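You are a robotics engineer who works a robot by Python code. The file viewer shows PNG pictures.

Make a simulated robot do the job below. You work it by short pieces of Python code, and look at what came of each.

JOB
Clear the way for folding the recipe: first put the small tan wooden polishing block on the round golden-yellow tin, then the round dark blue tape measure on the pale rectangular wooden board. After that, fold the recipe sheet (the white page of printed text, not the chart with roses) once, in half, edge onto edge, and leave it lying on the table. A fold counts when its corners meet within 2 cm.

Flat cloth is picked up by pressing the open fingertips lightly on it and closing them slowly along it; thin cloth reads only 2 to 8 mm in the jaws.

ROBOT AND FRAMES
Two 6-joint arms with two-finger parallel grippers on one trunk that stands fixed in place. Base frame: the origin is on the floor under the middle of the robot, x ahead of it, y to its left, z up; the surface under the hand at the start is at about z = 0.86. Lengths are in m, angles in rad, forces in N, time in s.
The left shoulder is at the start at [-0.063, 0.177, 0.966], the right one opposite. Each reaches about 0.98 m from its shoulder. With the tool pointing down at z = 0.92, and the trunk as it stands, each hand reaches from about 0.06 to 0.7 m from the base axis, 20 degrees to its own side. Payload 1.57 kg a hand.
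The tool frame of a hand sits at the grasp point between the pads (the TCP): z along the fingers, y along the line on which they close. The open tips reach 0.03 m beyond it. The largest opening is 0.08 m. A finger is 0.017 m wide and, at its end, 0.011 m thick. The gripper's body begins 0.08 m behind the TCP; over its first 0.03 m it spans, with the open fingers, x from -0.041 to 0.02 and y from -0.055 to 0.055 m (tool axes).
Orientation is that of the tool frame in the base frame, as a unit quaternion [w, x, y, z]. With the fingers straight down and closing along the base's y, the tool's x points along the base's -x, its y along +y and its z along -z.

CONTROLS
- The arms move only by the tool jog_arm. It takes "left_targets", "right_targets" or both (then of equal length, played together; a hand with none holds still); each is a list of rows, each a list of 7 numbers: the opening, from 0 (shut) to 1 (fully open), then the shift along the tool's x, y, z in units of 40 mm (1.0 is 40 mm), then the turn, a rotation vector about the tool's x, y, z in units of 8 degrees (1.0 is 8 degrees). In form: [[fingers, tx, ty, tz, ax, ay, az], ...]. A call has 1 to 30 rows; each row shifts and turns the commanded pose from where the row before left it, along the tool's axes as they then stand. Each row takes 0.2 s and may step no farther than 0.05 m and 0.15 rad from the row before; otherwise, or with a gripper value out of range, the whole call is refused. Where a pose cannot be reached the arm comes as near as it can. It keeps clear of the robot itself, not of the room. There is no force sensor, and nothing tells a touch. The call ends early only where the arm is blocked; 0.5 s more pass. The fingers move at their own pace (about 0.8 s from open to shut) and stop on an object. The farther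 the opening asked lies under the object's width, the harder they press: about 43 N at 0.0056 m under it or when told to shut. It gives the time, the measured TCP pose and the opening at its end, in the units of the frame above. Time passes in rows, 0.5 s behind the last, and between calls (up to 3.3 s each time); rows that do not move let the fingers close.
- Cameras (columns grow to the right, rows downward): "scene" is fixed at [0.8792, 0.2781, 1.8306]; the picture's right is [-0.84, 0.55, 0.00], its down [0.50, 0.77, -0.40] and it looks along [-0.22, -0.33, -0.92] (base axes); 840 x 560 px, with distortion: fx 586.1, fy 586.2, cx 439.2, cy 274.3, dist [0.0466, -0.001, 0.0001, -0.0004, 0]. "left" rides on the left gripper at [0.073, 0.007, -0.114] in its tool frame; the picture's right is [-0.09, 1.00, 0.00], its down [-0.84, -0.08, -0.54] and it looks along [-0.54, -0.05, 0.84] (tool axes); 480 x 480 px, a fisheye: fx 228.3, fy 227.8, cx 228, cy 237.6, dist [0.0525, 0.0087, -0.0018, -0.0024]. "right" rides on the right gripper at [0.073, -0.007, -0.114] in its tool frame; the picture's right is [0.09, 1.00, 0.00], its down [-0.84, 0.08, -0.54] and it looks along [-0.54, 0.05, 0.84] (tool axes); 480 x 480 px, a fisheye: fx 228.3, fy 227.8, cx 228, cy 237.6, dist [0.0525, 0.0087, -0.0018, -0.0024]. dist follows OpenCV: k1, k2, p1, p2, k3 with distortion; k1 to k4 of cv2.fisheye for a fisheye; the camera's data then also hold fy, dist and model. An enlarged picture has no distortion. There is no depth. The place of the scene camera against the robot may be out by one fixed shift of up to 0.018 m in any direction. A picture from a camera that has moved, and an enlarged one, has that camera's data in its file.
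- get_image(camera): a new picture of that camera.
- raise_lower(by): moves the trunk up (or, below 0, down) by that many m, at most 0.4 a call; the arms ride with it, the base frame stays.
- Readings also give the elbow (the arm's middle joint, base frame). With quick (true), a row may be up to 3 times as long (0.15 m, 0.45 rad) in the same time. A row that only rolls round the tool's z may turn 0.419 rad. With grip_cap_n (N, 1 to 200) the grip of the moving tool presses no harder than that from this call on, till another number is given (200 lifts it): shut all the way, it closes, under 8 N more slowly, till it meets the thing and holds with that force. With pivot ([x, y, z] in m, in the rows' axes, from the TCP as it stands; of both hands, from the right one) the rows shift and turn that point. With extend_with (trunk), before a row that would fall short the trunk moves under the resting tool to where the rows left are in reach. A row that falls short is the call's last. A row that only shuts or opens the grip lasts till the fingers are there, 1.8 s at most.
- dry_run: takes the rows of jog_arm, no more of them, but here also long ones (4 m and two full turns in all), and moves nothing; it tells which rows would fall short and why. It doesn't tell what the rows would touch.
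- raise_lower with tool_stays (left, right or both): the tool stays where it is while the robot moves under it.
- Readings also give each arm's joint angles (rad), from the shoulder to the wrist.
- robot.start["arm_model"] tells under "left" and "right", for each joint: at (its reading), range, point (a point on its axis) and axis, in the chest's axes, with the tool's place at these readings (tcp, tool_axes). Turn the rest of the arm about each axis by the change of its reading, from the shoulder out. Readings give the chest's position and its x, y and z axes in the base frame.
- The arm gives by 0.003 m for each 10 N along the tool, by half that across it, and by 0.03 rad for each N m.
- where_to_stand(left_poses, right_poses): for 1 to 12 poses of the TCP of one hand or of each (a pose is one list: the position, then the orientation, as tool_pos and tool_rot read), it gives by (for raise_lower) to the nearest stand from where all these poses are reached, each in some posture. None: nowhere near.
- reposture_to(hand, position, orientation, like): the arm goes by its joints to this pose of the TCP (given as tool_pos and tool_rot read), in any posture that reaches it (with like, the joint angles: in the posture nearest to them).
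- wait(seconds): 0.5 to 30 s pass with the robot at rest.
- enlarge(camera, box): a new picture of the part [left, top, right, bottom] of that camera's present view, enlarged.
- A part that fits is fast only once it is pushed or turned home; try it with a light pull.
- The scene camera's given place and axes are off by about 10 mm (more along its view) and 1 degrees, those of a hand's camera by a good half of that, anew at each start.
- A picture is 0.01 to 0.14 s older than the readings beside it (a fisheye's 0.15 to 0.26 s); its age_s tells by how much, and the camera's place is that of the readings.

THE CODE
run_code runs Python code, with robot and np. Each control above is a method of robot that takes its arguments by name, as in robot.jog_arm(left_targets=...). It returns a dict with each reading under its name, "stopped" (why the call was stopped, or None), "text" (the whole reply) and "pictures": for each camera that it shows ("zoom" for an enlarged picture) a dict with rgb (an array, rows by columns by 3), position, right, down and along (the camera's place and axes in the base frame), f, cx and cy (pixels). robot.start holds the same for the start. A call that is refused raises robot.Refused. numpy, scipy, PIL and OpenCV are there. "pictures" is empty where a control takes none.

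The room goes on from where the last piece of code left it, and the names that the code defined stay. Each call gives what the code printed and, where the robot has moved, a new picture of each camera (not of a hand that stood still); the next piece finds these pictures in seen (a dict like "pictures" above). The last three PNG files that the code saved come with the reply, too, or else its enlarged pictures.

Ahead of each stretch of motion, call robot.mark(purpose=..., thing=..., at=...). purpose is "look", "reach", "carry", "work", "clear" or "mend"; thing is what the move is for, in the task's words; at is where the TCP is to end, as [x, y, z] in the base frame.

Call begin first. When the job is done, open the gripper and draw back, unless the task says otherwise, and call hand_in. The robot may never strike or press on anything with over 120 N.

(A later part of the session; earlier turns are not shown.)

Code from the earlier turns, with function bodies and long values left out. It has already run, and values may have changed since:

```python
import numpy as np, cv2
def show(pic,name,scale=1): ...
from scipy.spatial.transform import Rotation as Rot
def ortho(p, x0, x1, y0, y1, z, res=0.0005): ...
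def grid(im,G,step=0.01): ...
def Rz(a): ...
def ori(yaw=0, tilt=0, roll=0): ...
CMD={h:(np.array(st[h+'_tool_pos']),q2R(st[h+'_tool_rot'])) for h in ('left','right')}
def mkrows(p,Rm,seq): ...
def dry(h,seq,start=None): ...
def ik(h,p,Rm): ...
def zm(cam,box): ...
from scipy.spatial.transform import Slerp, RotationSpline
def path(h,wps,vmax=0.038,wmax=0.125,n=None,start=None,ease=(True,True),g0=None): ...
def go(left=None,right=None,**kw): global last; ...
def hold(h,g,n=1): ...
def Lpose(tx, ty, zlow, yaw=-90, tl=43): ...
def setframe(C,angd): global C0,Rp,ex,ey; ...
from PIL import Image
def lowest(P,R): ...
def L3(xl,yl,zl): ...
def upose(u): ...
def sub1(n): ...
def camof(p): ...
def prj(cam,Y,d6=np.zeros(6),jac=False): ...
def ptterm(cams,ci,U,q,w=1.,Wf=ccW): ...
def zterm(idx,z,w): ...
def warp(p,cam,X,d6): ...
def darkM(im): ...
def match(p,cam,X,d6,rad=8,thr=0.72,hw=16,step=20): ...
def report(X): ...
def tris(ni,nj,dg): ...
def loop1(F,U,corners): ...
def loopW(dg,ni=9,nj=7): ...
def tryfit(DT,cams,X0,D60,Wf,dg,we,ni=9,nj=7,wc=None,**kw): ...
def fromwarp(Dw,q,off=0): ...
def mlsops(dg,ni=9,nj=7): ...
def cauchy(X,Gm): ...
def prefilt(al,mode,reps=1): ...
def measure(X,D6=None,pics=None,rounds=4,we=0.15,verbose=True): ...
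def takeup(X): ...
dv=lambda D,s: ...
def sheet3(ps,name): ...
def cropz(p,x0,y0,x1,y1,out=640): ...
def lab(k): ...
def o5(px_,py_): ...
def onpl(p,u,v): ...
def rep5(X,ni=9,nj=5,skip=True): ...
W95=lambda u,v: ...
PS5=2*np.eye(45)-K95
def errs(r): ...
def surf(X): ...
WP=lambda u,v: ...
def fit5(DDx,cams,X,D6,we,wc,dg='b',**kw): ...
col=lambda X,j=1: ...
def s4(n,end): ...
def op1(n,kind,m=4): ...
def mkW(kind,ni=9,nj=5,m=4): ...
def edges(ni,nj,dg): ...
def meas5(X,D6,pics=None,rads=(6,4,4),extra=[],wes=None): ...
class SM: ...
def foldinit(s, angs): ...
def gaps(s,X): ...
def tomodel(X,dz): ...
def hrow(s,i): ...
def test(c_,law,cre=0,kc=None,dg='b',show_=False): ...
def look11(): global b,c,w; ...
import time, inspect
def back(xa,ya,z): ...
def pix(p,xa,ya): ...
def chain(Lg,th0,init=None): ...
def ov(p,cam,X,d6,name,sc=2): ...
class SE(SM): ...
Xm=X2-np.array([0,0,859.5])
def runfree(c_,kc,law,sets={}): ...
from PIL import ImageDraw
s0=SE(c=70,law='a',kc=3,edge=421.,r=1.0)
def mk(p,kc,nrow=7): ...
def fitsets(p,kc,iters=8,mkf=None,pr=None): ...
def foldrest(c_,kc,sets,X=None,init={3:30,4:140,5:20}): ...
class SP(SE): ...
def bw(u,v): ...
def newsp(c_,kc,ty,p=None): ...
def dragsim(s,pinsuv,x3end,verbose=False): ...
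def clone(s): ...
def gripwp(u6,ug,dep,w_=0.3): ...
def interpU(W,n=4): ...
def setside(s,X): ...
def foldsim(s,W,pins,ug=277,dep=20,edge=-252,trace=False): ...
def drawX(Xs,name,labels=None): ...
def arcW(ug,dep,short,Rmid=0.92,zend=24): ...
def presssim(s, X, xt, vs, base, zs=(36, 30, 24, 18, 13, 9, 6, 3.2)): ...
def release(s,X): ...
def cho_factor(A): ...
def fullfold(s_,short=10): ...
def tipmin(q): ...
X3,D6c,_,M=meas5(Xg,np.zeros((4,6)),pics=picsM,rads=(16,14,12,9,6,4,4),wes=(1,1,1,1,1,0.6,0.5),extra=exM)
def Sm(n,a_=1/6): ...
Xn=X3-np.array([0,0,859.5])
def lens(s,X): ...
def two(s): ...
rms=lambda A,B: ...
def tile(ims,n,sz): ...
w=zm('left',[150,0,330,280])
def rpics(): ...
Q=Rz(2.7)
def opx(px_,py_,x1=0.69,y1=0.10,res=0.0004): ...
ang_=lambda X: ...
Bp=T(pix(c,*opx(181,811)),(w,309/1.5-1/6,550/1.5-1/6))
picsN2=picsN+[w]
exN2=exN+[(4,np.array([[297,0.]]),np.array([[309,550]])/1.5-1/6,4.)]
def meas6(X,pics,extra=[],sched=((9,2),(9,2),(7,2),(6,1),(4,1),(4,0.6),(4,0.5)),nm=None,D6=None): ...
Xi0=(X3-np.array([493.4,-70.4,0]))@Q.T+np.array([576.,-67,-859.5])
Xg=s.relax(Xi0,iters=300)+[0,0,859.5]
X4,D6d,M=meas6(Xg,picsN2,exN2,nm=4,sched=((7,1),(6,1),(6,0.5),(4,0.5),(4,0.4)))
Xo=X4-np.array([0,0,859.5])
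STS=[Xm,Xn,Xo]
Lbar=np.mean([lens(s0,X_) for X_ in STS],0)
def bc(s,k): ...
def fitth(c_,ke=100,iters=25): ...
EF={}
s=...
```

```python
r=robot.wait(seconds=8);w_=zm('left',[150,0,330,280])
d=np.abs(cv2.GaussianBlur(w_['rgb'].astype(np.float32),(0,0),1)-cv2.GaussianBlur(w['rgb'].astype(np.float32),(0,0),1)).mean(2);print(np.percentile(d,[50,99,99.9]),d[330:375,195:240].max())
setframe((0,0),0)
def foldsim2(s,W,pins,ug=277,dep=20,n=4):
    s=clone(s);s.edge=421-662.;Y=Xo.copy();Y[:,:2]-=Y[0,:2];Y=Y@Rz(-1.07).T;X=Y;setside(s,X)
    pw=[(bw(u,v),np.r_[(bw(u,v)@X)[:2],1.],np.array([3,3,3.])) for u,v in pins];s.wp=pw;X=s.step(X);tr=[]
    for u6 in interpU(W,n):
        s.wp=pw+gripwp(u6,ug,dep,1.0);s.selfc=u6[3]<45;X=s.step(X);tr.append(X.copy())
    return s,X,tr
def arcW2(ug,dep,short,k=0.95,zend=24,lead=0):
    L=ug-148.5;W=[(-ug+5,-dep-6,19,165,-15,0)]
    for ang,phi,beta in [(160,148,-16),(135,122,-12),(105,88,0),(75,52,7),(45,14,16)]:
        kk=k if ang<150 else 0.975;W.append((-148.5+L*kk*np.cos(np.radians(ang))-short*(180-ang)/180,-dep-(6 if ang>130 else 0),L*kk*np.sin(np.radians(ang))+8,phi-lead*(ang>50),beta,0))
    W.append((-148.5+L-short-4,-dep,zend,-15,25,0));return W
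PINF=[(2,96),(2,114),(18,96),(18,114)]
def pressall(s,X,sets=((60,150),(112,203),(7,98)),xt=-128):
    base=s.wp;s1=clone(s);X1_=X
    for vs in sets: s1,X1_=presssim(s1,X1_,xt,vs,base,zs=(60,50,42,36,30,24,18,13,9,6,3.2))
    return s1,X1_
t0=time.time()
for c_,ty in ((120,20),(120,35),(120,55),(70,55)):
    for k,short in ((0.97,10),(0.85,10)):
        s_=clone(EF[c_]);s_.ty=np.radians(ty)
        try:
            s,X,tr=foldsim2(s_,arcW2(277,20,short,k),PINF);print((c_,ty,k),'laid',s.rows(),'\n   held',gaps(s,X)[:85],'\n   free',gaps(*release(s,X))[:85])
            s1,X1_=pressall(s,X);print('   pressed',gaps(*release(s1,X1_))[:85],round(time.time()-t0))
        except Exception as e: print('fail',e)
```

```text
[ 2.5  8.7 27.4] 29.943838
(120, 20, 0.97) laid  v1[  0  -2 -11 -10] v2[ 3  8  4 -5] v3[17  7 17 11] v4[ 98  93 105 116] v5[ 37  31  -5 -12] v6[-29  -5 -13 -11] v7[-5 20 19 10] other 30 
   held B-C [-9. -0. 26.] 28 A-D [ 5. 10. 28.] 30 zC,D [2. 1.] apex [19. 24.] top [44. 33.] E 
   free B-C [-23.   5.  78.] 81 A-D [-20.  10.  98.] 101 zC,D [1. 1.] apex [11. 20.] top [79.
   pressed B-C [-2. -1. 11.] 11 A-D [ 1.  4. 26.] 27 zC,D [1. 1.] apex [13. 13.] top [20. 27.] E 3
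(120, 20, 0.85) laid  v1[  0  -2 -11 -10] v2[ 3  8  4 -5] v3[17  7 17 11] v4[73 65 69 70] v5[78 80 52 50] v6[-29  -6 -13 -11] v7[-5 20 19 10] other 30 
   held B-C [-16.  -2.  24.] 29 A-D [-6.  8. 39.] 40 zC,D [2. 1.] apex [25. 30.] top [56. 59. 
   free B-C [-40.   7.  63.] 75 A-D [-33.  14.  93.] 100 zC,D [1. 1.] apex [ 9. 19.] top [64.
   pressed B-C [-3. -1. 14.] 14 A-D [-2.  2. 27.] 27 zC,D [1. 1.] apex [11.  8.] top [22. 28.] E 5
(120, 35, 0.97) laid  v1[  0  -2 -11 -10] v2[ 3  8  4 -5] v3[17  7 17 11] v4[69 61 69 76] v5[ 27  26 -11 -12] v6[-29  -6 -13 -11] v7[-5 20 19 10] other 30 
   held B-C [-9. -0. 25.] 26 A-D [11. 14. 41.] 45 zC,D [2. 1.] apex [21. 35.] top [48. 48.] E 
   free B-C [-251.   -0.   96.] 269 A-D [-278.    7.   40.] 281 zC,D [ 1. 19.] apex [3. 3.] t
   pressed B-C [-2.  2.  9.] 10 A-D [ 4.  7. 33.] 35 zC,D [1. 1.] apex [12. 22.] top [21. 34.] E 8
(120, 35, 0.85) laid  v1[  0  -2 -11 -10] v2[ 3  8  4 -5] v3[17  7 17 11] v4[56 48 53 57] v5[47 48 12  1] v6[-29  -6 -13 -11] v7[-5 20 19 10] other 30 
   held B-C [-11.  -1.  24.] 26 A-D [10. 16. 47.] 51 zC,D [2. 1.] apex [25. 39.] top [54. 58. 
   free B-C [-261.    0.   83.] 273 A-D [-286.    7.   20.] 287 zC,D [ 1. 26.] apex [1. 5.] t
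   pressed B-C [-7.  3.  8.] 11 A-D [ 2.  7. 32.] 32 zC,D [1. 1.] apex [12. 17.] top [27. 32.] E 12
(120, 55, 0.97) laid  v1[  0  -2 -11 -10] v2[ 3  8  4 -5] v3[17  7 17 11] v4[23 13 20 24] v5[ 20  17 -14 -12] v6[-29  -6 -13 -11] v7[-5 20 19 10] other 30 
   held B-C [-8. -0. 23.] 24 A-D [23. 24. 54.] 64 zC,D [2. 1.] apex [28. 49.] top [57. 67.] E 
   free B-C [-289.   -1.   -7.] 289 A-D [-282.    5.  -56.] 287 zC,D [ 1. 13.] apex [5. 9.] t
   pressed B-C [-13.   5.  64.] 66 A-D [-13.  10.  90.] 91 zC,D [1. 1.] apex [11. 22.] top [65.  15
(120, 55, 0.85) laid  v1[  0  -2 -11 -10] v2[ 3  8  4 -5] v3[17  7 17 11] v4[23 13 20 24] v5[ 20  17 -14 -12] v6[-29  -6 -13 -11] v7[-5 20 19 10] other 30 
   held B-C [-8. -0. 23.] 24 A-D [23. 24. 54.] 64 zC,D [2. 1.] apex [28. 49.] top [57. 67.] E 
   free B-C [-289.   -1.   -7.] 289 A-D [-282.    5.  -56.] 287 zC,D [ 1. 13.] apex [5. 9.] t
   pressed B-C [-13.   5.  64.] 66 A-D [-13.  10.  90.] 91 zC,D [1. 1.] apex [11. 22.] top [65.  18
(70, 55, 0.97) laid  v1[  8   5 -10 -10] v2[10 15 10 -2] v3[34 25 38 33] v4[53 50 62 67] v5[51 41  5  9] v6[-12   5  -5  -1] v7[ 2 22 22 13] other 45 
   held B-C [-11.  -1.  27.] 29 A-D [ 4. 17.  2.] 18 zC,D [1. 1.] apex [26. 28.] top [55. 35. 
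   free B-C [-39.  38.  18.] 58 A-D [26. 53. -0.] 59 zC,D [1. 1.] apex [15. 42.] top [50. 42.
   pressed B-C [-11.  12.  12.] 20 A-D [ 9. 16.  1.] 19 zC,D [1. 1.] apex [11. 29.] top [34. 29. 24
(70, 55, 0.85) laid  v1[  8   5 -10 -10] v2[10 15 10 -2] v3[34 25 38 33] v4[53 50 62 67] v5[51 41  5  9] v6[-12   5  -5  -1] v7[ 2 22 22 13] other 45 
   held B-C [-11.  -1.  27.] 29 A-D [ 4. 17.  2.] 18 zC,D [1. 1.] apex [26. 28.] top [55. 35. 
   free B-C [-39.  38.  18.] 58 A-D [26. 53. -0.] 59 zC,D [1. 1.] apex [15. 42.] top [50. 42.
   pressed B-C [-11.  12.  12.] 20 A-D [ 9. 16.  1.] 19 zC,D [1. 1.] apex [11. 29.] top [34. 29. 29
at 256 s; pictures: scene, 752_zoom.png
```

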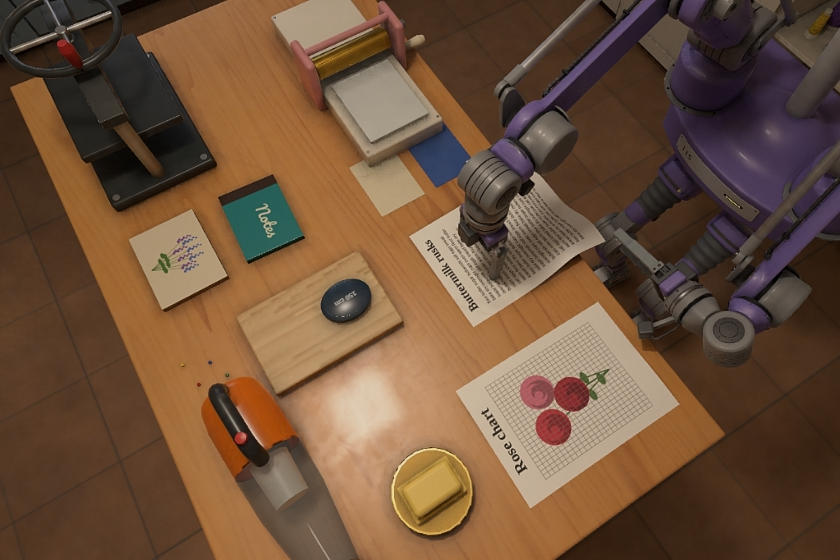

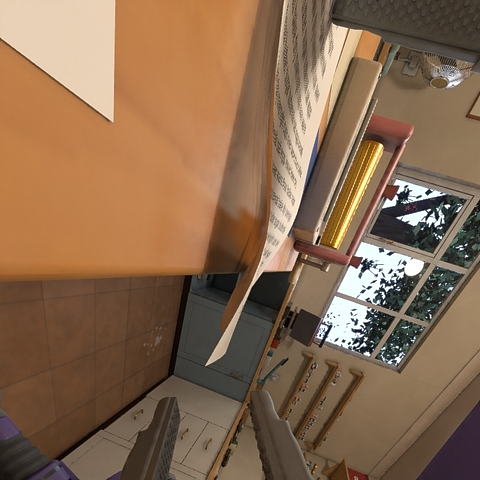

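```python
def flat0():
    Y=Xo.copy();Y[:,:2]-=Y[0,:2];return Y@Rz(-1.07).T
def prebend(s,tips,hz,vl=70,ul=282):
    s=clone(s);s.edge=421-662.;X=flat0();setside(s,X);s.selfc=False
    P0_=[bw(u+du,v)@X for u,v in tips for du in(-7,7)];Ws=[bw(u+du,v) for u,v in tips for du in(-7,7)]
    for f in (0.3,0.6,1):
        s.wp=[(W_,np.r_[p[:2],p[2]*(1-f)+f],np.array([0.05,0.05,3.])) for W_,p in zip(Ws,P0_)];X=s.step(X)
    Xp=X.copy()
    for z_ in list(np.arange(10,hz,8))+[hz]:
        s.up=[(bw(ul,v),np.array([0,0,z_]),np.array([0,0,1.]),1.) for v in (3,vl)];X=s.step(X)
    Xh=X.copy();s.up=[];X=s.step(X);s.wp=[(bw(u,v),np.r_[(bw(u,v)@X)[:2],1.],np.array([0.05,0.05,3.])) for u,v in PINF];X=s.step(X)
    return s,X,Xh
for c_,ty in ((120,20),(120,35),(100,50)):
    for tips,hz in (([(212,60),(212,150)],42),([(212,60),(212,150)],54),([(212,60),(182,150)],60),([(178,60),(178,150)],70),([(178,60),(178,150)],88)):
        s_=clone(EF[c_]);s_.ty=np.radians(ty)
        try:
            s2,X_,Xh=prebend(s_,tips,hz);s,X,tr=foldsim2(s2,arcW2(277,20,10,0.97),PINF);s1,X1_=pressall(s,X)
            print((c_,ty),tips[0][0],tips[1][0],hz,'held',Xh[[40,44],2].round(0),'after',X_[[40,44],2].round(0),' '.join(s2.rows().split(' v')[5:7]),'|',gaps(*release(s1,X1_))[:100])
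        except Exception as e: print('fail',e)
```

```text
(120, 20) 212 212 42 held [52. 30.] after [35. -4.] 5[ 20  17 -14 -12] 6[10 24  4 -5] | B-C [-1. -1. 10.] 10 A-D [ 0.  3. 29.] 29 zC,D [1. 1.] apex [12. 13.] top [20. 30.] E 21.33 it 0
(120, 20) 212 212 54 held [67. 48.] after [47.  7.] 5[ 20  17 -14 -12] 6[27 39 20 12] | B-C [-3. -2. 10.] 11 A-D [-3.  1. 27.] 28 zC,D [1. 1.] apex [12. 10.] top [29. 32.] E 22.67 it 0
(120, 20) 212 182 60 held [74. 57.] after [55. 16.] 5[ 20  17 -14 -12] 6[37 46 26 21] | B-C [-6. -2. 11.] 13 A-D [-5.  0. 19.] 20 zC,D [1. 1.] apex [13.  8.] top [36. 31.] E 22.98 it 0
(120, 20) 178 178 70 held [81. 54.] after [ 21. -16.] 5[20 28 10  8] 6[-29  -6 -13 -11] | B-C [-2. -1. 13.] 13 A-D [-0.  3. 27.] 27 zC,D [1. 1.] apex [12. 10.] top [21. 28.] E 18.34 it 0
(120, 20) 178 178 88 held [101.  80.] after [40. -5.] 5[37 44 28 26] 6[-29  -6 -13 -11] | B-C [-3. -1. 14.] 14 A-D [-1.  3. 27.] 27 zC,D [1. 1.] apex [11.  8.] top [21. 28.] E 19.79 it 0
(120, 35) 212 212 42 held [52. 30.] after [ 23. -13.] 5[ 20  17 -14 -12] 6[-13   4 -13 -11] | B-C [-1.  1.  9.] 9 A-D [ 4.  7. 33.] 34 zC,D [1. 1.] apex [12. 22.] top [22. 34.] E 27.39 it 0
(120, 35) 212 212 54 held [66. 44.] after [30. -8.] 5[ 20  17 -14 -12] 6[  3  18  -1 -11] | B-C [-2.  1.  8.] 8 A-D [ 3.  6. 32.] 33 zC,D [1. 1.] apex [13. 20.] top [24. 33.] E 27.00 it 0
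(120, 35) 212 182 60 held [73. 60.] after [32. -7.] 5[ 20  17 -14 -12] 6[ 13  20  -6 -11] | B-C [-3.  1.  7.] 7 A-D [ 3.  6. 31.] 32 zC,D [1. 1.] apex [13. 20.] top [24. 32.] E 27.96 it 0
(120, 35) 178 178 70 held [82. 52.] after [ 17. -18.] 5[ 20  17  -9 -12] 6[-29  -6 -13 -11] | B-C [-3.  2.  9.] 10 A-D [ 4.  7. 33.] 34 zC,D [1. 1.] apex [12. 22.] top [22. 34.] E 26.74 it 0
(120, 35) 178 178 88 held [101.  78.] after [ 20. -17.] 5[20 21  6  3] 6[-29  -6 -13 -11] | B-C [-4.  2.  9.] 10 A-D [ 3.  7. 32.] 33 zC,D [1. 1.] apex [12. 18.] top [25. 33.] E 23.90 it 0
(100, 50) 212 212 42 held [53. 30.] after [ 17. -16.] 5[ 26  21 -10  -8] 6[-26  -4 -11  -9] | B-C [-7.  3. 23.] 24 A-D [4. 9. 9.] 14 zC,D [1. 1.] apex [14. 20.] top [35. 21.] E 30.35 it 0
(100, 50) 212 212 54 held [67. 45.] after [ 20. -14.] 5[ 26  21 -10  -8] 6[-13   3 -11  -9] | B-C [-4.  5. 11.] 13 A-D [ 8. 10. 20.] 24 zC,D [1. 1.] apex [13. 27.] top [28. 27.] E 27.03 it 37
(100, 50) 212 182 60 held [74. 63.] after [ 23. -13.] 5[ 26  21 -10  -8] 6[ -2   6 -11  -9] | B-C [-5.  6. 10.] 12 A-D [ 8. 10. 20.] 23 zC,D [1. 1.] apex [13. 26.] top [29. 26.] E 26.93 it 0
(100, 50) 178 178 70 held [82. 52.] after [ 16. -17.] 5[ 26  21 -10  -8] 6[-26  -4 -11  -9] | B-C [-7.  3. 23.] 24 A-D [4. 9. 9.] 14 zC,D [1. 1.] apex [14. 20.] top [35. 21.] E 30.35 it 0
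(100, 50) 178 178 88 held [101.  79.] after [ 16. -17.] 5[26 21 -8 -8] 6[-26  -4 -11  -9] | B-C [-7.  3. 23.] 24 A-D [4. 9. 9.] 14 zC,D [1. 1.] apex [14. 20.] top [35. 21.] E 30.19 it 0
at 256 s; pictures: none, as the robot has not moved
```

```python
L0n=np.linalg.norm(s0.U[s0.E[:,0]]-s0.U[s0.E[:,1]],axis=1)
def drawL(vals,name,sc=1.):
    fig=Image.new('RGB',(560,760),'white');dr=ImageDraw.Draw(fig)
    for e_,t_ in zip(s0.E,vals):
        a_,b_=s0.U[e_[0]][::-1]*2.4+20,s0.U[e_[1]][::-1]*2.4+20
        dr.line([tuple(a_),tuple(b_)],fill=(0,0,255) if t_>0 else (255,0,0),width=int(abs(t_)*sc*2.5)+1);dr.text(tuple((a_+b_)/2+4),'%.1f'%t_,fill='black')
    fig.save(name)
drawL(Lbar-L0n,'L.png')
for nm,L_,t_ in (('L only',Lbar,0),('th only',L0n,1),('both',Lbar,1),('none',L0n,0)):
    s_=clone(EF[120]);s_.ty=np.radians(35);s_.L=L_.copy();s_.th0=s_.th0*t_
    bc(s_,2);X=s_.relax(Xo,iters=400);print(nm,'open rms %.1f'%rms(X,Xo),X[20:,2].reshape(5,5).round(0).tolist())
    s,X,tr=foldsim2(s_,arcW2(277,20,10,0.97),PINF);s1,X1_=pressall(s,X);sr,Xr=release(s1,X1_);print('    ',gaps(sr,Xr)[:100],Xr[20:,2].reshape(5,5).round(0).tolist())
```

```text
L only open rms 9.5 [[1.0, 1.0, 1.0, 1.0, 1.0], [1.0, 1.0, 1.0, 1.0, 1.0], [1.0, 1.0, 1.0, 1.0, 2.0], [1.0, 1.0, 1.0, 1.0, 1.0], [-1.0, -1.0, -1.0, -1.0, -2.0]]
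     B-C [-4.  4. 16.] 17 A-D [1. 4. 5.] 6 zC,D [1. 1.] apex [ 4. 17.] top [23. 21.] E 25.37 it 0 [[4.0, 5.0, 8.0, 12.0, 17.0], [18.0, 17.0, 17.0, 19.0, 21.0], [23.0, 20.0, 18.0, 18.0, 18.0], [21.0, 18.0, 14.0, 13.0, 12.0], [17.0, 13.0, 9.0, 8.0, 6.0]]
th only open rms 2.3 [[6.0, 1.0, 1.0, 1.0, 9.0], [12.0, 4.0, 9.0, 14.0, 14.0], [22.0, 19.0, 11.0, 10.0, 9.0], [18.0, 17.0, -2.0, -3.0, -4.0], [11.0, 14.0, -6.0, -11.0, -13.0]]
     B-C [-2.  3. 11.] 12 A-D [ 5.  7. 30.] 31 zC,D [1. 1.] apex [12. 22.] top [22. 31.] E 27.63 it 0 [[12.0, 12.0, 14.0, 17.0, 22.0], [22.0, 23.0, 19.0, 14.0, 21.0], [12.0, 8.0, 16.0, 18.0, 23.0], [12.0, 7.0, 25.0, 27.0, 29.0], [12.0, 4.0, 22.0, 27.0, 31.0]]
both open rms 1.2 [[8.0, 1.0, 1.0, 1.0, 11.0], [14.0, 5.0, 9.0, 15.0, 16.0], [27.0, 21.0, 11.0, 10.0, 10.0], [23.0, 19.0, -4.0, -4.0, -3.0], [17.0, 17.0, -7.0, -12.0, -12.0]]
     B-C [-2.  2.  9.] 10 A-D [ 4.  7. 33.] 35 zC,D [1. 1.] apex [12. 22.] top [21. 34.] E 27.06 it 0 [[12.0, 11.0, 14.0, 18.0, 22.0], [21.0, 23.0, 19.0, 15.0, 22.0], [10.0, 9.0, 18.0, 20.0, 25.0], [10.0, 8.0, 28.0, 30.0, 32.0], [10.0, 4.0, 26.0, 32.0, 34.0]]
none open rms 9.5 [[1.0, 1.0, 1.0, 1.0, 1.0], [1.0, 1.0, 1.0, 1.0, 1.0], [1.0, 1.0, 1.0, 1.0, 2.0], [1.0, 1.0, 1.0, 1.0, 1.0], [-1.0, -1.0, -1.0, -1.0, -2.0]]
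     B-C [-3.  4. 12.] 13 A-D [1. 4. 2.] 5 zC,D [1. 1.] apex [ 3. 15.] top [20. 19.] E 20.05 it 0 [[3.0, 6.0, 9.0, 12.0, 15.0], [16.0, 17.0, 18.0, 19.0, 19.0], [20.0, 19.0, 19.0, 17.0, 15.0], [18.0, 16.0, 15.0, 12.0, 10.0], [13.0, 11.0, 9.0, 6.0, 3.0]]
at 256 s; pictures: L.png
```

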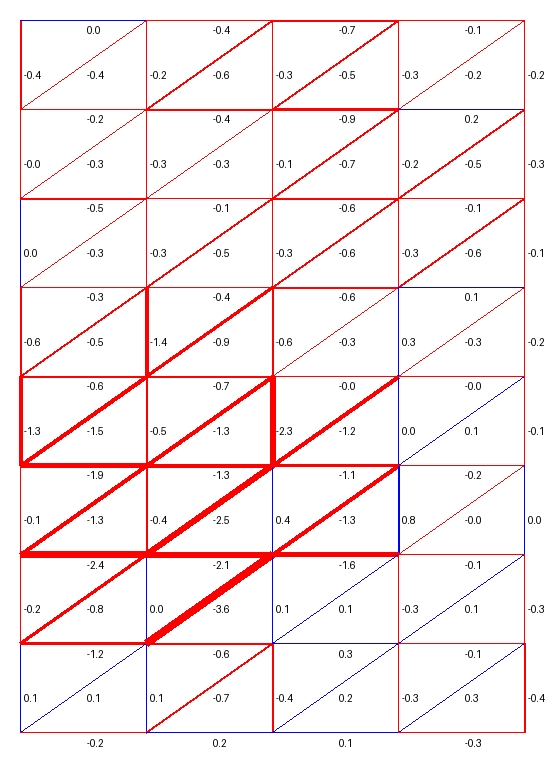

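```python
def untwist(s,X,W_end,tips,hB,beta,dep=20,phi=-10):
    s=clone(s);base=gripwp(W_end,277,dep,1.0);s.wp=base+[(bw(37,105),bw(37,105)@X,np.array([0.01,0.01,0]))];X=s.step(X)
    Ws=[bw(u,v) for u,v in tips];P0_=[W_@X for W_ in Ws];Wl=[bw(297-u,v) for u,v in tips]
    for f in (0.3,0.6,1):
        s.up=[(W_,np.array([0,0,p[2]*(1-f)+3*f]),np.array([0,0,-1.]),3.) for W_,p in zip(Ws,P0_)];X=s.step(X)
    hold_=[(W_,W_@X,np.array([1,1,0.])) for W_ in Ws+Wl]
    u0=np.array(W_end,float);u1=u0.copy();u1[2]=hB;u1[3]=phi;u1[4]=beta
    # let the grip find its own x,y (the hand would be steered so)
    for f in list(np.linspace(0,1,8))+[0.7,0.4]:
        g=gripwp(u0+(u1-u0)*f,277,dep,1.0);s.wp=hold_+[(W_,P,np.array([0,0,1.])) for W_,P,_ in g];X=s.step(X)
        if f==1: Xh=X.copy()
    return s,X,Xh
FS={}
for c_,ty in ((120,20),(120,35),(100,50)):
    s_=clone(EF[c_]);s_.ty=np.radians(ty);W=arcW2(277,20,10,0.97);s,X,tr=foldsim2(s_,W,PINF);s1,X1_=pressall(s,X);FS[ty]=(s1,X1_,W[-1]);print((c_,ty),gaps(*release(s1,X1_))[:90])
    for tips in ([(280,110),(280,200)],[(260,110),(260,200)],[(280,160)]):
        for hB,be in ((30,15),(45,5),(60,0)):
            try:
                s2,X2_,Xh=untwist(s1,X1_,W[-1],tips,hB,be);print('   ',tips[0],hB,'held B',Xh[40].round(0),gaps(*release(s2,X2_))[:90])
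            except Exception as e: print('fail',e)
```

```text
(120, 20) B-C [-2. -1. 11.] 11 A-D [ 1.  4. 26.] 27 zC,D [1. 1.] apex [13. 13.] top [20. 27.] E 18.9
    (280, 110) 30 held B [-12.  -2.  36.] B-C [-2. -0. 12.] 12 A-D [ 1.  4. 26.] 26 zC,D [1. 1.] apex [13. 14.] top [21. 27.] E 18.4
    (280, 110) 45 held B [-12.  -5.  49.] B-C [-2.  1. 15.] 15 A-D [ 2.  3. 20.] 20 zC,D [1. 1.] apex [14. 15.] top [21. 21.] E 19.2
    (280, 110) 60 held B [-10. -14.  65.] B-C [-2.  2. 15.] 16 A-D [ 2.  3. 12.] 12 zC,D [1. 1.] apex [15. 16.] top [22. 16.] E 21.2
    (260, 110) 30 held B [-13.  -2.  36.] B-C [-2.  0. 13.] 13 A-D [ 1.  4. 25.] 26 zC,D [1. 1.] apex [14. 14.] top [21. 26.] E 18.3
    (260, 110) 45 held B [-13.  -6.  50.] B-C [-2.  1. 15.] 15 A-D [ 2.  3. 16.] 17 zC,D [1. 1.] apex [14. 15.] top [22. 19.] E 19.9
    (260, 110) 60 held B [-12. -16.  66.] B-C [-3.  2. 16.] 16 A-D [ 2.  4. 13.] 14 zC,D [1. 1.] apex [15. 17.] top [23. 17.] E 22.6
    (280, 160) 30 held B [-30.   0.  35.] B-C [-2. -1. 11.] 11 A-D [ 1.  4. 26.] 27 zC,D [1. 1.] apex [13. 14.] top [20. 27.] E 18.7
    (280, 160) 45 held B [-27.  -2.  48.] B-C [-2. -0. 11.] 11 A-D [ 1.  4. 26.] 27 zC,D [1. 1.] apex [13. 15.] top [20. 27.] E 17.6
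    (280, 160) 60 held B [-14.  -8.  63.] B-C [-2. -0. 11.] 12 A-D [ 1.  4. 26.] 27 zC,D [1. 1.] apex [14. 16.] top [20. 27.] E 17.1
(120, 35) B-C [-2.  2.  9.] 10 A-D [ 4.  7. 33.] 35 zC,D [1. 1.] apex [12. 22.] top [21. 34.] E 27.0
    (280, 110) 30 held B [-12.  -2.  35.] B-C [-2.  2.  9.] 10 A-D [ 4.  7. 33.] 35 zC,D [1. 1.] apex [12. 22.] top [21. 34.] E 27.0
    (280, 110) 45 held B [-11.  -5.  49.] B-C [-3.  3. 10.] 11 A-D [ 4.  7. 33.] 34 zC,D [1. 1.] apex [12. 22.] top [22. 34.] E 26.6
    (280, 110) 60 held B [ -9. -14.  64.] B-C [-3.  3. 11.] 12 A-D [ 4.  7. 32.] 33 zC,D [1. 1.] apex [13. 23.] top [23. 32.] E 26.8
    (260, 110) 30 held B [-12.  -2.  36.] B-C [-3.  2. 10.] 10 A-D [ 4.  7. 33.] 34 zC,D [1. 1.] apex [12. 22.] top [21. 34.] E 26.9
    (260, 110) 45 held B [-12.  -6.  50.] B-C [-3.  3. 11.] 12 A-D [ 4.  7. 32.] 33 zC,D [1. 1.] apex [13. 22.] top [23. 33.] E 26.6
    (260, 110) 60 held B [-11. -15.  66.] B-C [-3.  4. 13.] 14 A-D [ 5.  7. 29.] 30 zC,D [1. 1.] apex [14. 23.] top [24. 30.] E 27.1
    (280, 160) 30 held B [-22.   0.  34.] B-C [-2.  2.  9.] 10 A-D [ 4.  7. 33.] 35 zC,D [1. 1.] apex [12. 22.] top [21. 34.] E 27.0
    (280, 160) 45 held B [-10.  -3.  48.] B-C [-2.  2.  9.] 10 A-D [ 4.  7. 33.] 35 zC,D [1. 1.] apex [12. 22.] top [21. 34.] E 27.0
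    (280, 160) 60 held B [  9. -11.  63.] B-C [-2.  2.  9.] 10 A-D [ 4.  7. 33.] 35 zC,D [1. 1.] apex [12. 22.] top [21. 34.] E 27.0
(100, 50) B-C [-7.  3. 23.] 24 A-D [4. 9. 9.] 14 zC,D [1. 1.] apex [14. 20.] top [35. 21.] E 30.35 i
    (280, 110) 30 held B [-12.  -1.  35.] B-C [-4.  6. 12.] 14 A-D [ 9. 10. 20.] 24 zC,D [1. 1.] apex [13. 28.] top [28. 28.] E 27.8
    (280, 110) 45 held B [-10.  -5.  48.] B-C [-4.  6. 12.] 14 A-D [ 9. 10. 20.] 24 zC,D [1. 1.] apex [13. 28.] top [28. 28.] E 27.8
    (280, 110) 60 held B [ -7. -15.  64.] B-C [-4.  6. 13.] 15 A-D [ 8. 10. 18.] 22 zC,D [1. 1.] apex [14. 28.] top [29. 28.] E 27.2
    (260, 110) 30 held B [-12.  -1.  35.] B-C [-4.  6. 12.] 14 A-D [ 9. 10. 20.] 24 zC,D [1. 1.] apex [13. 28.] top [28. 28.] E 27.8
    (260, 110) 45 held B [-12.  -6.  49.] B-C [-4.  6. 13.] 15 A-D [ 9. 10. 19.] 23 zC,D [1. 1.] apex [13. 28.] top [28. 28.] E 27.4
    (260, 110) 60 held B [-10. -16.  65.] B-C [-4.  7. 14.] 16 A-D [ 8. 10. 16.] 21 zC,D [1. 1.] apex [14. 28.] top [29. 28.] E 27.2
    (280, 160) 30 held B [-17.   0.  34.] B-C [-4.  6. 12.] 14 A-D [ 9. 10. 20.] 24 zC,D [1. 1.] apex [13. 28.] top [28. 28.] E 27.8
    (280, 160) 45 held B [-3. -3. 47.] B-C [-4.  6. 12.] 14 A-D [ 9. 10. 20.] 24 zC,D [1. 1.] apex [13. 28.] top [28. 28.] E 27.8
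    (280, 160) 60 held B [ 13. -12.  62.] B-C [-4.  6. 12.] 14 A-D [ 9. 10. 20.] 24 zC,D [1. 1.] apex [13. 28.] top [28. 28.] E 27.8
at 256 s; pictures: none, as the robot has not moved
```

```python
def handdist(P,R,Xs,wd=0.0):
    # least distance (mm) from the sheet's moving half to boxes for fingers, body and camera
    boxes={'fing':([-8.5,-11-wd,-80],[8.5,11+wd,30]),'body':([-41,-55,-140],[20,55,-80]),'cam':([52,-27,-135],[95,15,-95])};out={}
    Wg=np.array([bw(u,v) for u in np.arange(150,298,10.5) for v in np.arange(0,211,10.)])
    for k,(lo,hi) in boxes.items():
        d=[]
        for X in Xs:
            q=(Wg@X-P)@R;d.append(np.linalg.norm(np.maximum(np.maximum(np.array(lo)-q,q-np.array(hi)),0),axis=1).min())
        out[k]=(round(min(d)),int(np.argmin(d)))
    return out
opts={'yaw0 two':([(u,v) for u in(2,16) for v in(60,150)],np.array([-8,-105,31.]),ori(0,0),40),
      'yaw180 two':([(u,v) for u in(2,16) for v in(60,150)],np.array([-8,-105,31.]),ori(180,0),40),
      'tilt D':([(u,v) for u in(2,22) for v in(176,180)],None,ori(90,43),0),
      'tilt v150':([(u,v) for u in(2,22) for v in(148,152)],None,ori(90,43),0),
      'tilt margin':([(u,v) for u in(77,99) for v in(197,201)],None,ori(90,43),0)}
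for nm,(pn,P_,R_,wd) in opts.items():
    if P_ is None: P_=Lpose(-np.mean(pn,0)[0]/1000,-np.mean(pn,0)[1]/1000,0.001,90,43)[0]*1000
    for ty,k in ((25,0.95),(45,0.95),(45,0.85)):
        s_=clone(EF[120]);s_.ty=np.radians(ty);s,X,tr=foldsim2(s_,arcW2(277,20,25,k),pn)
        print(nm,ty,k,handdist(P_,R_,tr[:-2],wd),'maxC %.0f'%max(t[0,2] for t in tr),' '.join(s.rows().split(' v')[3:6]),'B,A',X[[40,44]].round(0).tolist())
```

```text
yaw0 two 25 0.95 {'fing': (21, 22), 'body': (16, 22), 'cam': (0, 19)} maxC 1 3[17  7 17 11] 4[57 49 53 55] 5[70 73 44 39] B,A [[-28.0, -1.0, 26.0], [-10.0, -195.0, 48.0]]
yaw0 two 45 0.95 {'fing': (14, 22), 'body': (2, 22), 'cam': (0, 19)} maxC 2 3[17  7 17 11] 4[30 20 25 30] 5[ 37  39  -1 -12] B,A [[-28.0, -0.0, 25.0], [7.0, -184.0, 61.0]]
yaw0 two 45 0.85 {'fing': (18, 22), 'body': (7, 22), 'cam': (0, 19)} maxC 2 3[17  7 17 11] 4[27 17 22 27] 5[ 42  43   1 -12] B,A [[-28.0, -0.0, 25.0], [7.0, -183.0, 62.0]]
yaw180 two 25 0.95 {'fing': (21, 22), 'body': (3, 21), 'cam': (89, 22)} maxC 1 3[17  7 17 11] 4[57 49 53 55] 5[70 73 44 39] B,A [[-28.0, -1.0, 26.0], [-10.0, -195.0, 48.0]]
yaw180 two 45 0.95 {'fing': (14, 22), 'body': (0, 21), 'cam': (81, 22)} maxC 2 3[17  7 17 11] 4[30 20 25 30] 5[ 37  39  -1 -12] B,A [[-28.0, -0.0, 25.0], [7.0, -184.0, 61.0]]
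yaw180 two 45 0.85 {'fing': (18, 22), 'body': (2, 22), 'cam': (86, 22)} maxC 2 3[17  7 17 11] 4[27 17 22 27] 5[ 42  43   1 -12] B,A [[-28.0, -0.0, 25.0], [7.0, -183.0, 62.0]]
tilt D 25 0.95 {'fing': (39, 22), 'body': (18, 21), 'cam': (105, 22)} maxC 1 3[17  7 17 11] 4[55 47 51 52] 5[73 76 47 42] B,A [[-28.0, -1.0, 26.0], [-11.0, -195.0, 49.0]]
tilt D 45 0.95 {'fing': (44, 22), 'body': (18, 21), 'cam': (107, 22)} maxC 2 3[17  7 17 11] 4[44 34 39 42] 5[ 22  24 -14 -12] B,A [[-29.0, 1.0, 26.0], [18.0, -183.0, 52.0]]
tilt D 45 0.85 {'fing': (45, 22), 'body': (20, 21), 'cam': (108, 22)} maxC 2 3[17  7 17 11] 4[39 30 34 37] 5[ 28  31  -8 -12] B,A [[-29.0, 0.0, 26.0], [16.0, -182.0, 54.0]]
tilt v150 25 0.95 {'fing': (21, 22), 'body': (0, 21), 'cam': (79, 22)} maxC 1 3[17  7 17 11] 4[56 47 51 53] 5[73 75 46 41] B,A [[-28.0, -1.0, 26.0], [-11.0, -195.0, 49.0]]
tilt v150 45 0.95 {'fing': (26, 22), 'body': (0, 21), 'cam': (83, 22)} maxC 2 3[17  7 17 11] 4[38 28 33 36] 5[ 29  32  -7 -12] B,A [[-29.0, 0.0, 26.0], [15.0, -182.0, 56.0]]
tilt v150 45 0.85 {'fing': (27, 22), 'body': (0, 21), 'cam': (85, 22)} maxC 2 3[17  7 17 11] 4[36 26 30 34] 5[ 34  36  -4 -12] B,A [[-28.0, 0.0, 26.0], [15.0, -182.0, 57.0]]
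tilt margin 25 0.95 {'fing': (36, 22), 'body': (36, 18), 'cam': (116, 22)} maxC 1 3[17  7 17 11] 4[24 20 26 25] 5[93 94 63 56] B,A [[-27.0, -2.0, 26.0], [-23.0, -196.0, 58.0]]
tilt margin 45 0.95 {'fing': (32, 22), 'body': (36, 18), 'cam': (112, 22)} maxC 1 3[17  7 17 11] 4[21 12 20 24] 5[51 53 11 -3] B,A [[-28.0, -1.0, 25.0], [-4.0, -186.0, 64.0]]
tilt margin 45 0.85 {'fing': (33, 22), 'body': (37, 18), 'cam': (113, 22)} maxC 1 3[17  7 17 11] 4[21 12 20 24] 5[51 53 11 -3] B,A [[-28.0, -1.0, 25.0], [-4.0, -186.0, 64.0]]
at 256 s; pictures: none, as the robot has not moved
```

```python
np.set_printoptions(precision=4)
setframe((0.6619,0.0373),1.07);gam0=0
UG=(-272.5,-26,16.5,160,-18,2)
PG,RG=upose(UG);print(PG,lowest(PG,RG),PG+RG@np.array([0.073,0.007,-0.114]))
pin=L3(-13,-178,0);Pp,Rp_=Lpose(pin[0],pin[1],0.8585,91,43);print(Pp)
p0,R0=CMD['right'];sl_=Slerp([0,1],Rot.from_matrix([R0,Rp_]))
sr_=path('right',[(p0+[0.002,-0.002,0.022],sl_(0.03).as_matrix(),1),(np.array([0.615,-0.11,0.935]),sl_(0.5).as_matrix(),0.3),(Pp+[-0.002,0,0.028],sl_(0.96).as_matrix(),0),(Pp+[0,0,0.016],Rp_,0)],wmax=0.135,vmax=0.02,ease=(True,False))+[(Pp+[0,0,dz],Rp_,0) for dz in (0.008,0.003,0)]
n=len(sr_);pl,Rl=CMD['left']
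sl=hold('left',0.55,n-11)+path('left',[(PG+[-0.002,0.045,0.008],RG,0.55),(PG,RG,0.55)],n=11)
print(n,robot.dry_run(left_targets=mkrows(*CMD['left'],sl),right_targets=mkrows(*CMD['right'],sr_))['text'],[round(float(tipmin(q)),3) for q in sr_])
# fold path, checked now
def arcR(short=8,k=0.97,zend=33):
    L=279-148.5;W=[]
    for ang,phi,beta,yw in [(160,146,-17,1.5),(135,122,-12,1),(105,88,0,0),(75,52,6,0),(45,16,12,0)]:
        kk=k if ang<150 else 0.965;W.append((-148.5+L*kk*np.cos(np.radians(ang))-short*(180-ang)/180,-25,L*kk*np.sin(np.radians(ang))+8,phi,beta,yw))
    W.append((-148.5+L-short-4,-24,zend,-8,17,0));return W
WR=arcR()
for u in WR: P_,R_=upose(u);print(np.round(u),P_,round(lowest(P_,R_),3),round((P_+R_@np.array([0.073,0.007,-0.114]))[2],3),ik('left',P_,R_))
sf=path('left',[(*upose(u),0) for u in WR],start=(PG,RG),g0=0,wmax=0.13);print(len(sf),dry('left',sl[-3:-2]+[(PG,RG,0)]+sf[::2]+[sf[-1]])['text'])
```

```text
[0.3916 0.0349 0.8862] 0.8534479624905502 [0.4687 0.1454 0.9006]
[ 0.6525 -0.1552  0.8862]
18 every row is in reach [0.865, 0.878, 0.884, 0.889, 0.893, 0.896, 0.899, 0.9, 0.901, 0.9, 0.899, 0.896, 0.893, 0.888, 0.875, 0.867, 0.862, 0.859]
[-268.  -25.   51.  146.  -17.    2.] [0.3983 0.0362 0.9193] 0.884 0.912 [ 0.148  0.481  0.     2.338  1.302  1.794 -2.753  0.396]
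[-240.  -25.   98.  122.  -12.    1.] [0.4266 0.0373 0.9618] 0.925 0.916 [ 0.151  0.514  0.     2.238  1.434  1.842 -2.317  0.43 ]
[-185.  -25.  130.   88.    0.    0.] [0.4772 0.0389 0.9913] 0.969 0.918 [ 0.156  0.536  0.     2.193  1.574  1.708 -1.696  0.446]
[-120.  -25.  130.   52.    6.    0.] [0.539  0.0398 0.9932] 0.949 0.939 [ 0.144  0.599  0.     2.064  1.523  1.604 -1.072  0.491]
[-65. -25.  98.  16.  12.   0.] [0.5951 0.0404 0.9645] 0.923 0.961 [ 0.126  0.75   0.     1.914  1.385  1.587 -0.451  0.551]
[-30. -24.  33.  -8.  17.   0.] [0.633  0.0415 0.9027] 0.868 0.939 [ 0.109  1.     0.     1.804  1.276  1.651 -0.046  0.607]
26 every row is in reach
at 256 s; pictures: scene
```

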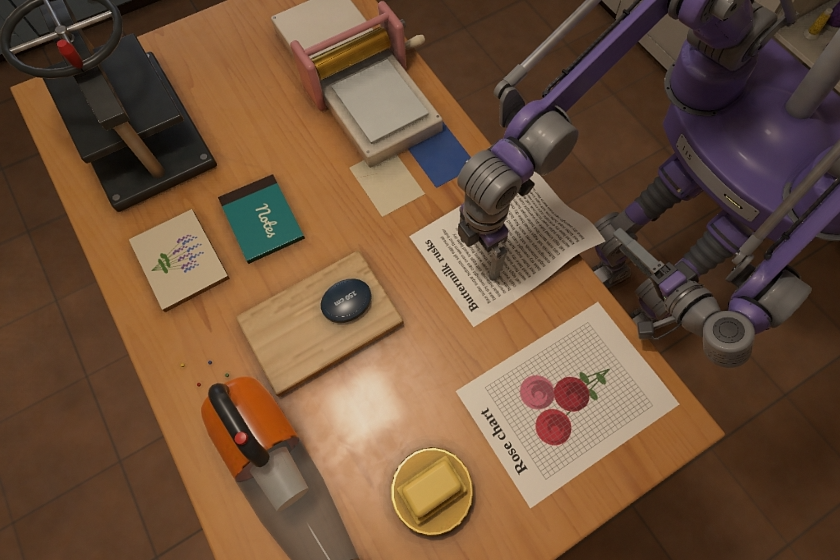

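```python
pts=np.array([PG+RG@np.array([x_,y_,z_]) for x_ in(-0.041,0.02) for y_ in np.linspace(-0.055,0.055,23) for z_ in(-0.08,-0.11)]);print(pts[pts[:,2]<0.866][:,0].max())
robot.mark(purpose='reach',thing='recipe sheet',at=[float(v) for v in PG])
r=go(left=sl,right=sr_);errs(r)
c=zm('scene',[390,150,640,390]);w=zm('left',[130,0,350,300]);b=zm('right',[100,60,480,330]);show(grid(*ortho(c,0.34,0.69,-0.20,0.10,0.861,0.0004)),'s.png');show(tile([w['rgb'],b['rgb']],2,(720,720)),'w.png')
```

```text
0.3993449638571431
left [0.391  0.0357 0.8871] err mm [-0.6  0.8  0.9] rot deg [ 0.08 -0.2   0.08] w 0.0438
right [ 0.653  -0.1545  0.8883] err mm [0.5 0.7 2.1] rot deg [ 0.08 -0.1  -0.08] w 0.0002
stopped: None clock 260.2 chest [-0.0924, -0.0008, 0.9697]
left [-0.6  0.8  0.9] [ 1.4 -3.5  1.5] 0.0438
right [0.5 0.7 2.1] [ 1.3 -1.7 -1.4] 0.0002
at 261 s; pictures: scene, right, left, s.png, w.png
```

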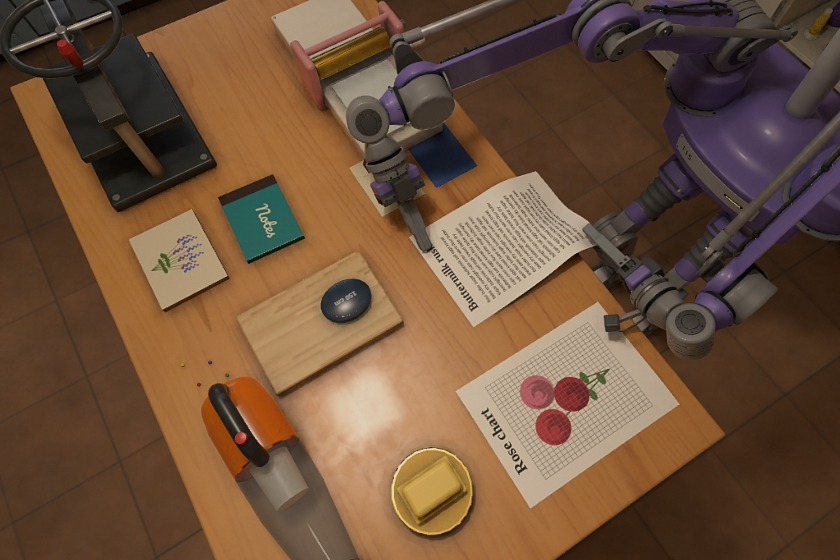

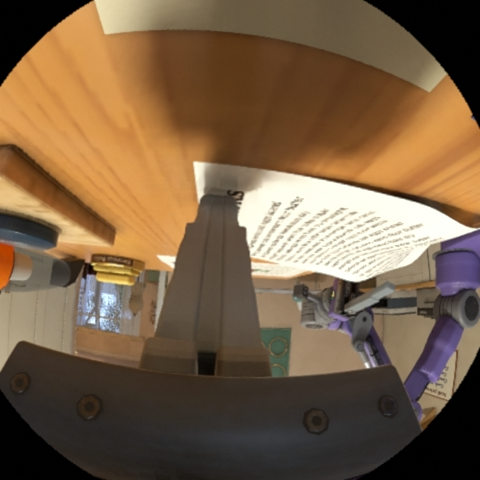

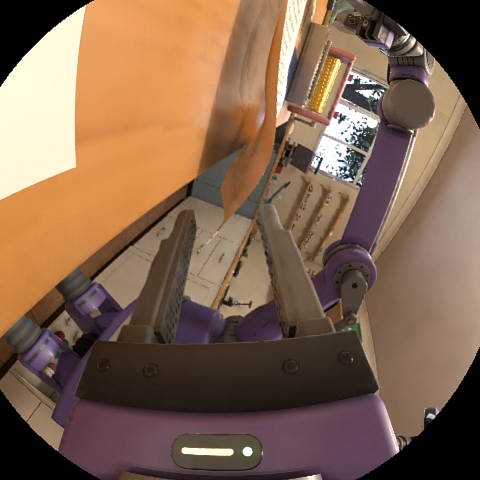

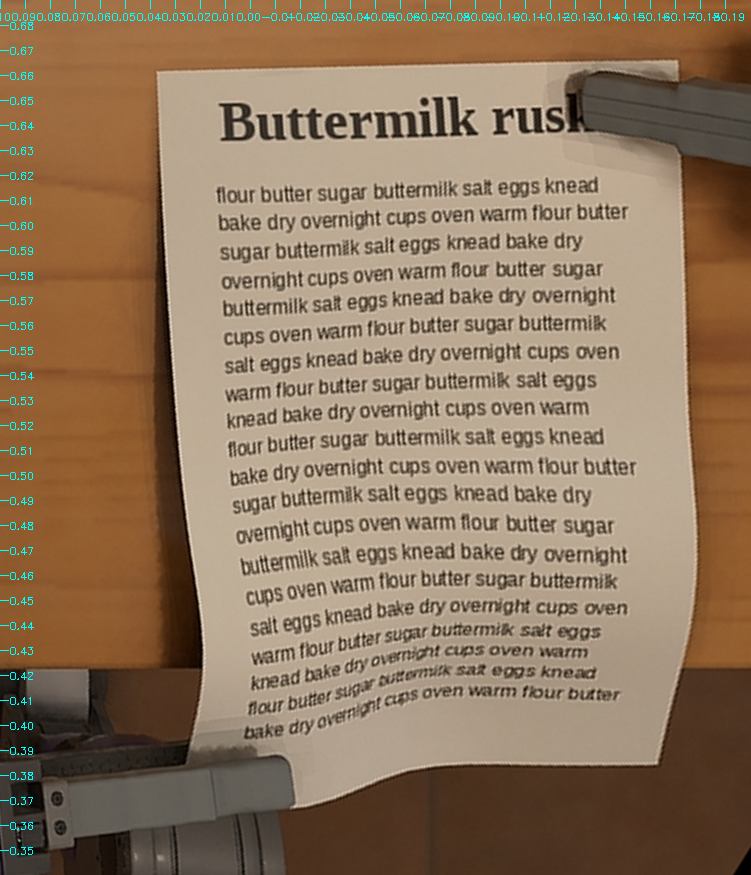

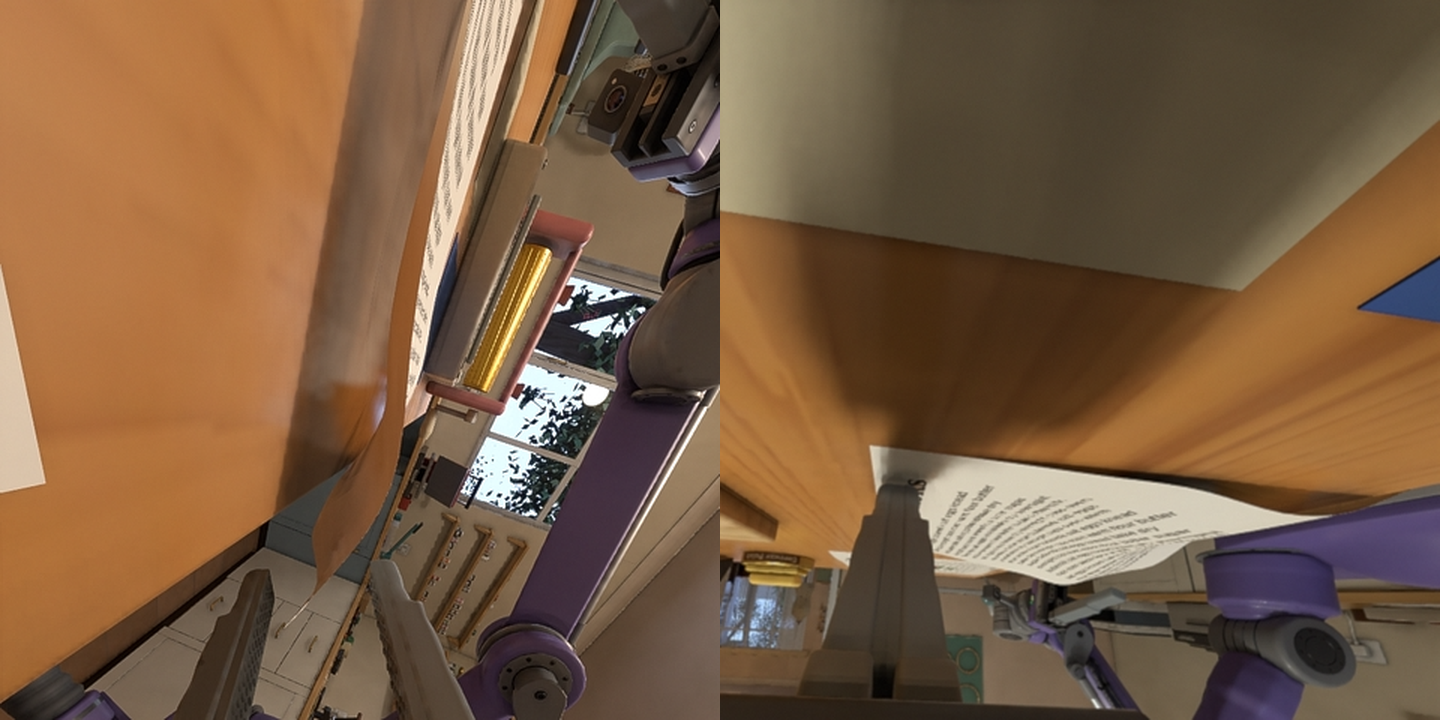

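```python
robot.mark(purpose='work',thing='recipe sheet',at=[float(v) for v in upose(WR[2])[0]])
s=hold('left',0,2)+path('left',[(*upose(u),0) for u in WR[:3]],g0=0,wmax=0.125,vmax=0.022)
print(len(s))
r=go(left=s,grip_cap_n=15);errs(r)
def look12(lb=[130,0,400,300],rb=[100,60,480,400]):
    global c,w,b
    c=zm('scene',[390,150,640,390]);w=zm('left',lb);b=zm('right',rb);show(c,'s.png',1.2);show(tile([w['rgb'],b['rgb']],2,(720,720)),'w.png')
look12()
```

```text
15
left [0.4769 0.0393 0.992 ] err mm [-0.3  0.4  0.7] rot deg [-0.04  0.   -0.1 ] w 0.0018
right [ 0.6525 -0.1544  0.8883] err mm [0.  0.8 2.1] rot deg [0.41 0.02 0.05] w 0.0002
stopped: None clock 266.6 chest [-0.0924, -0.0007, 0.9697]
left [-0.3  0.4  0.7] [-0.7  0.1 -1.7] 0.0018
right [0.  0.8 2.1] [7.1 0.4 0.9] 0.0002
at 267 s; pictures: scene, left, s.png, w.png
```

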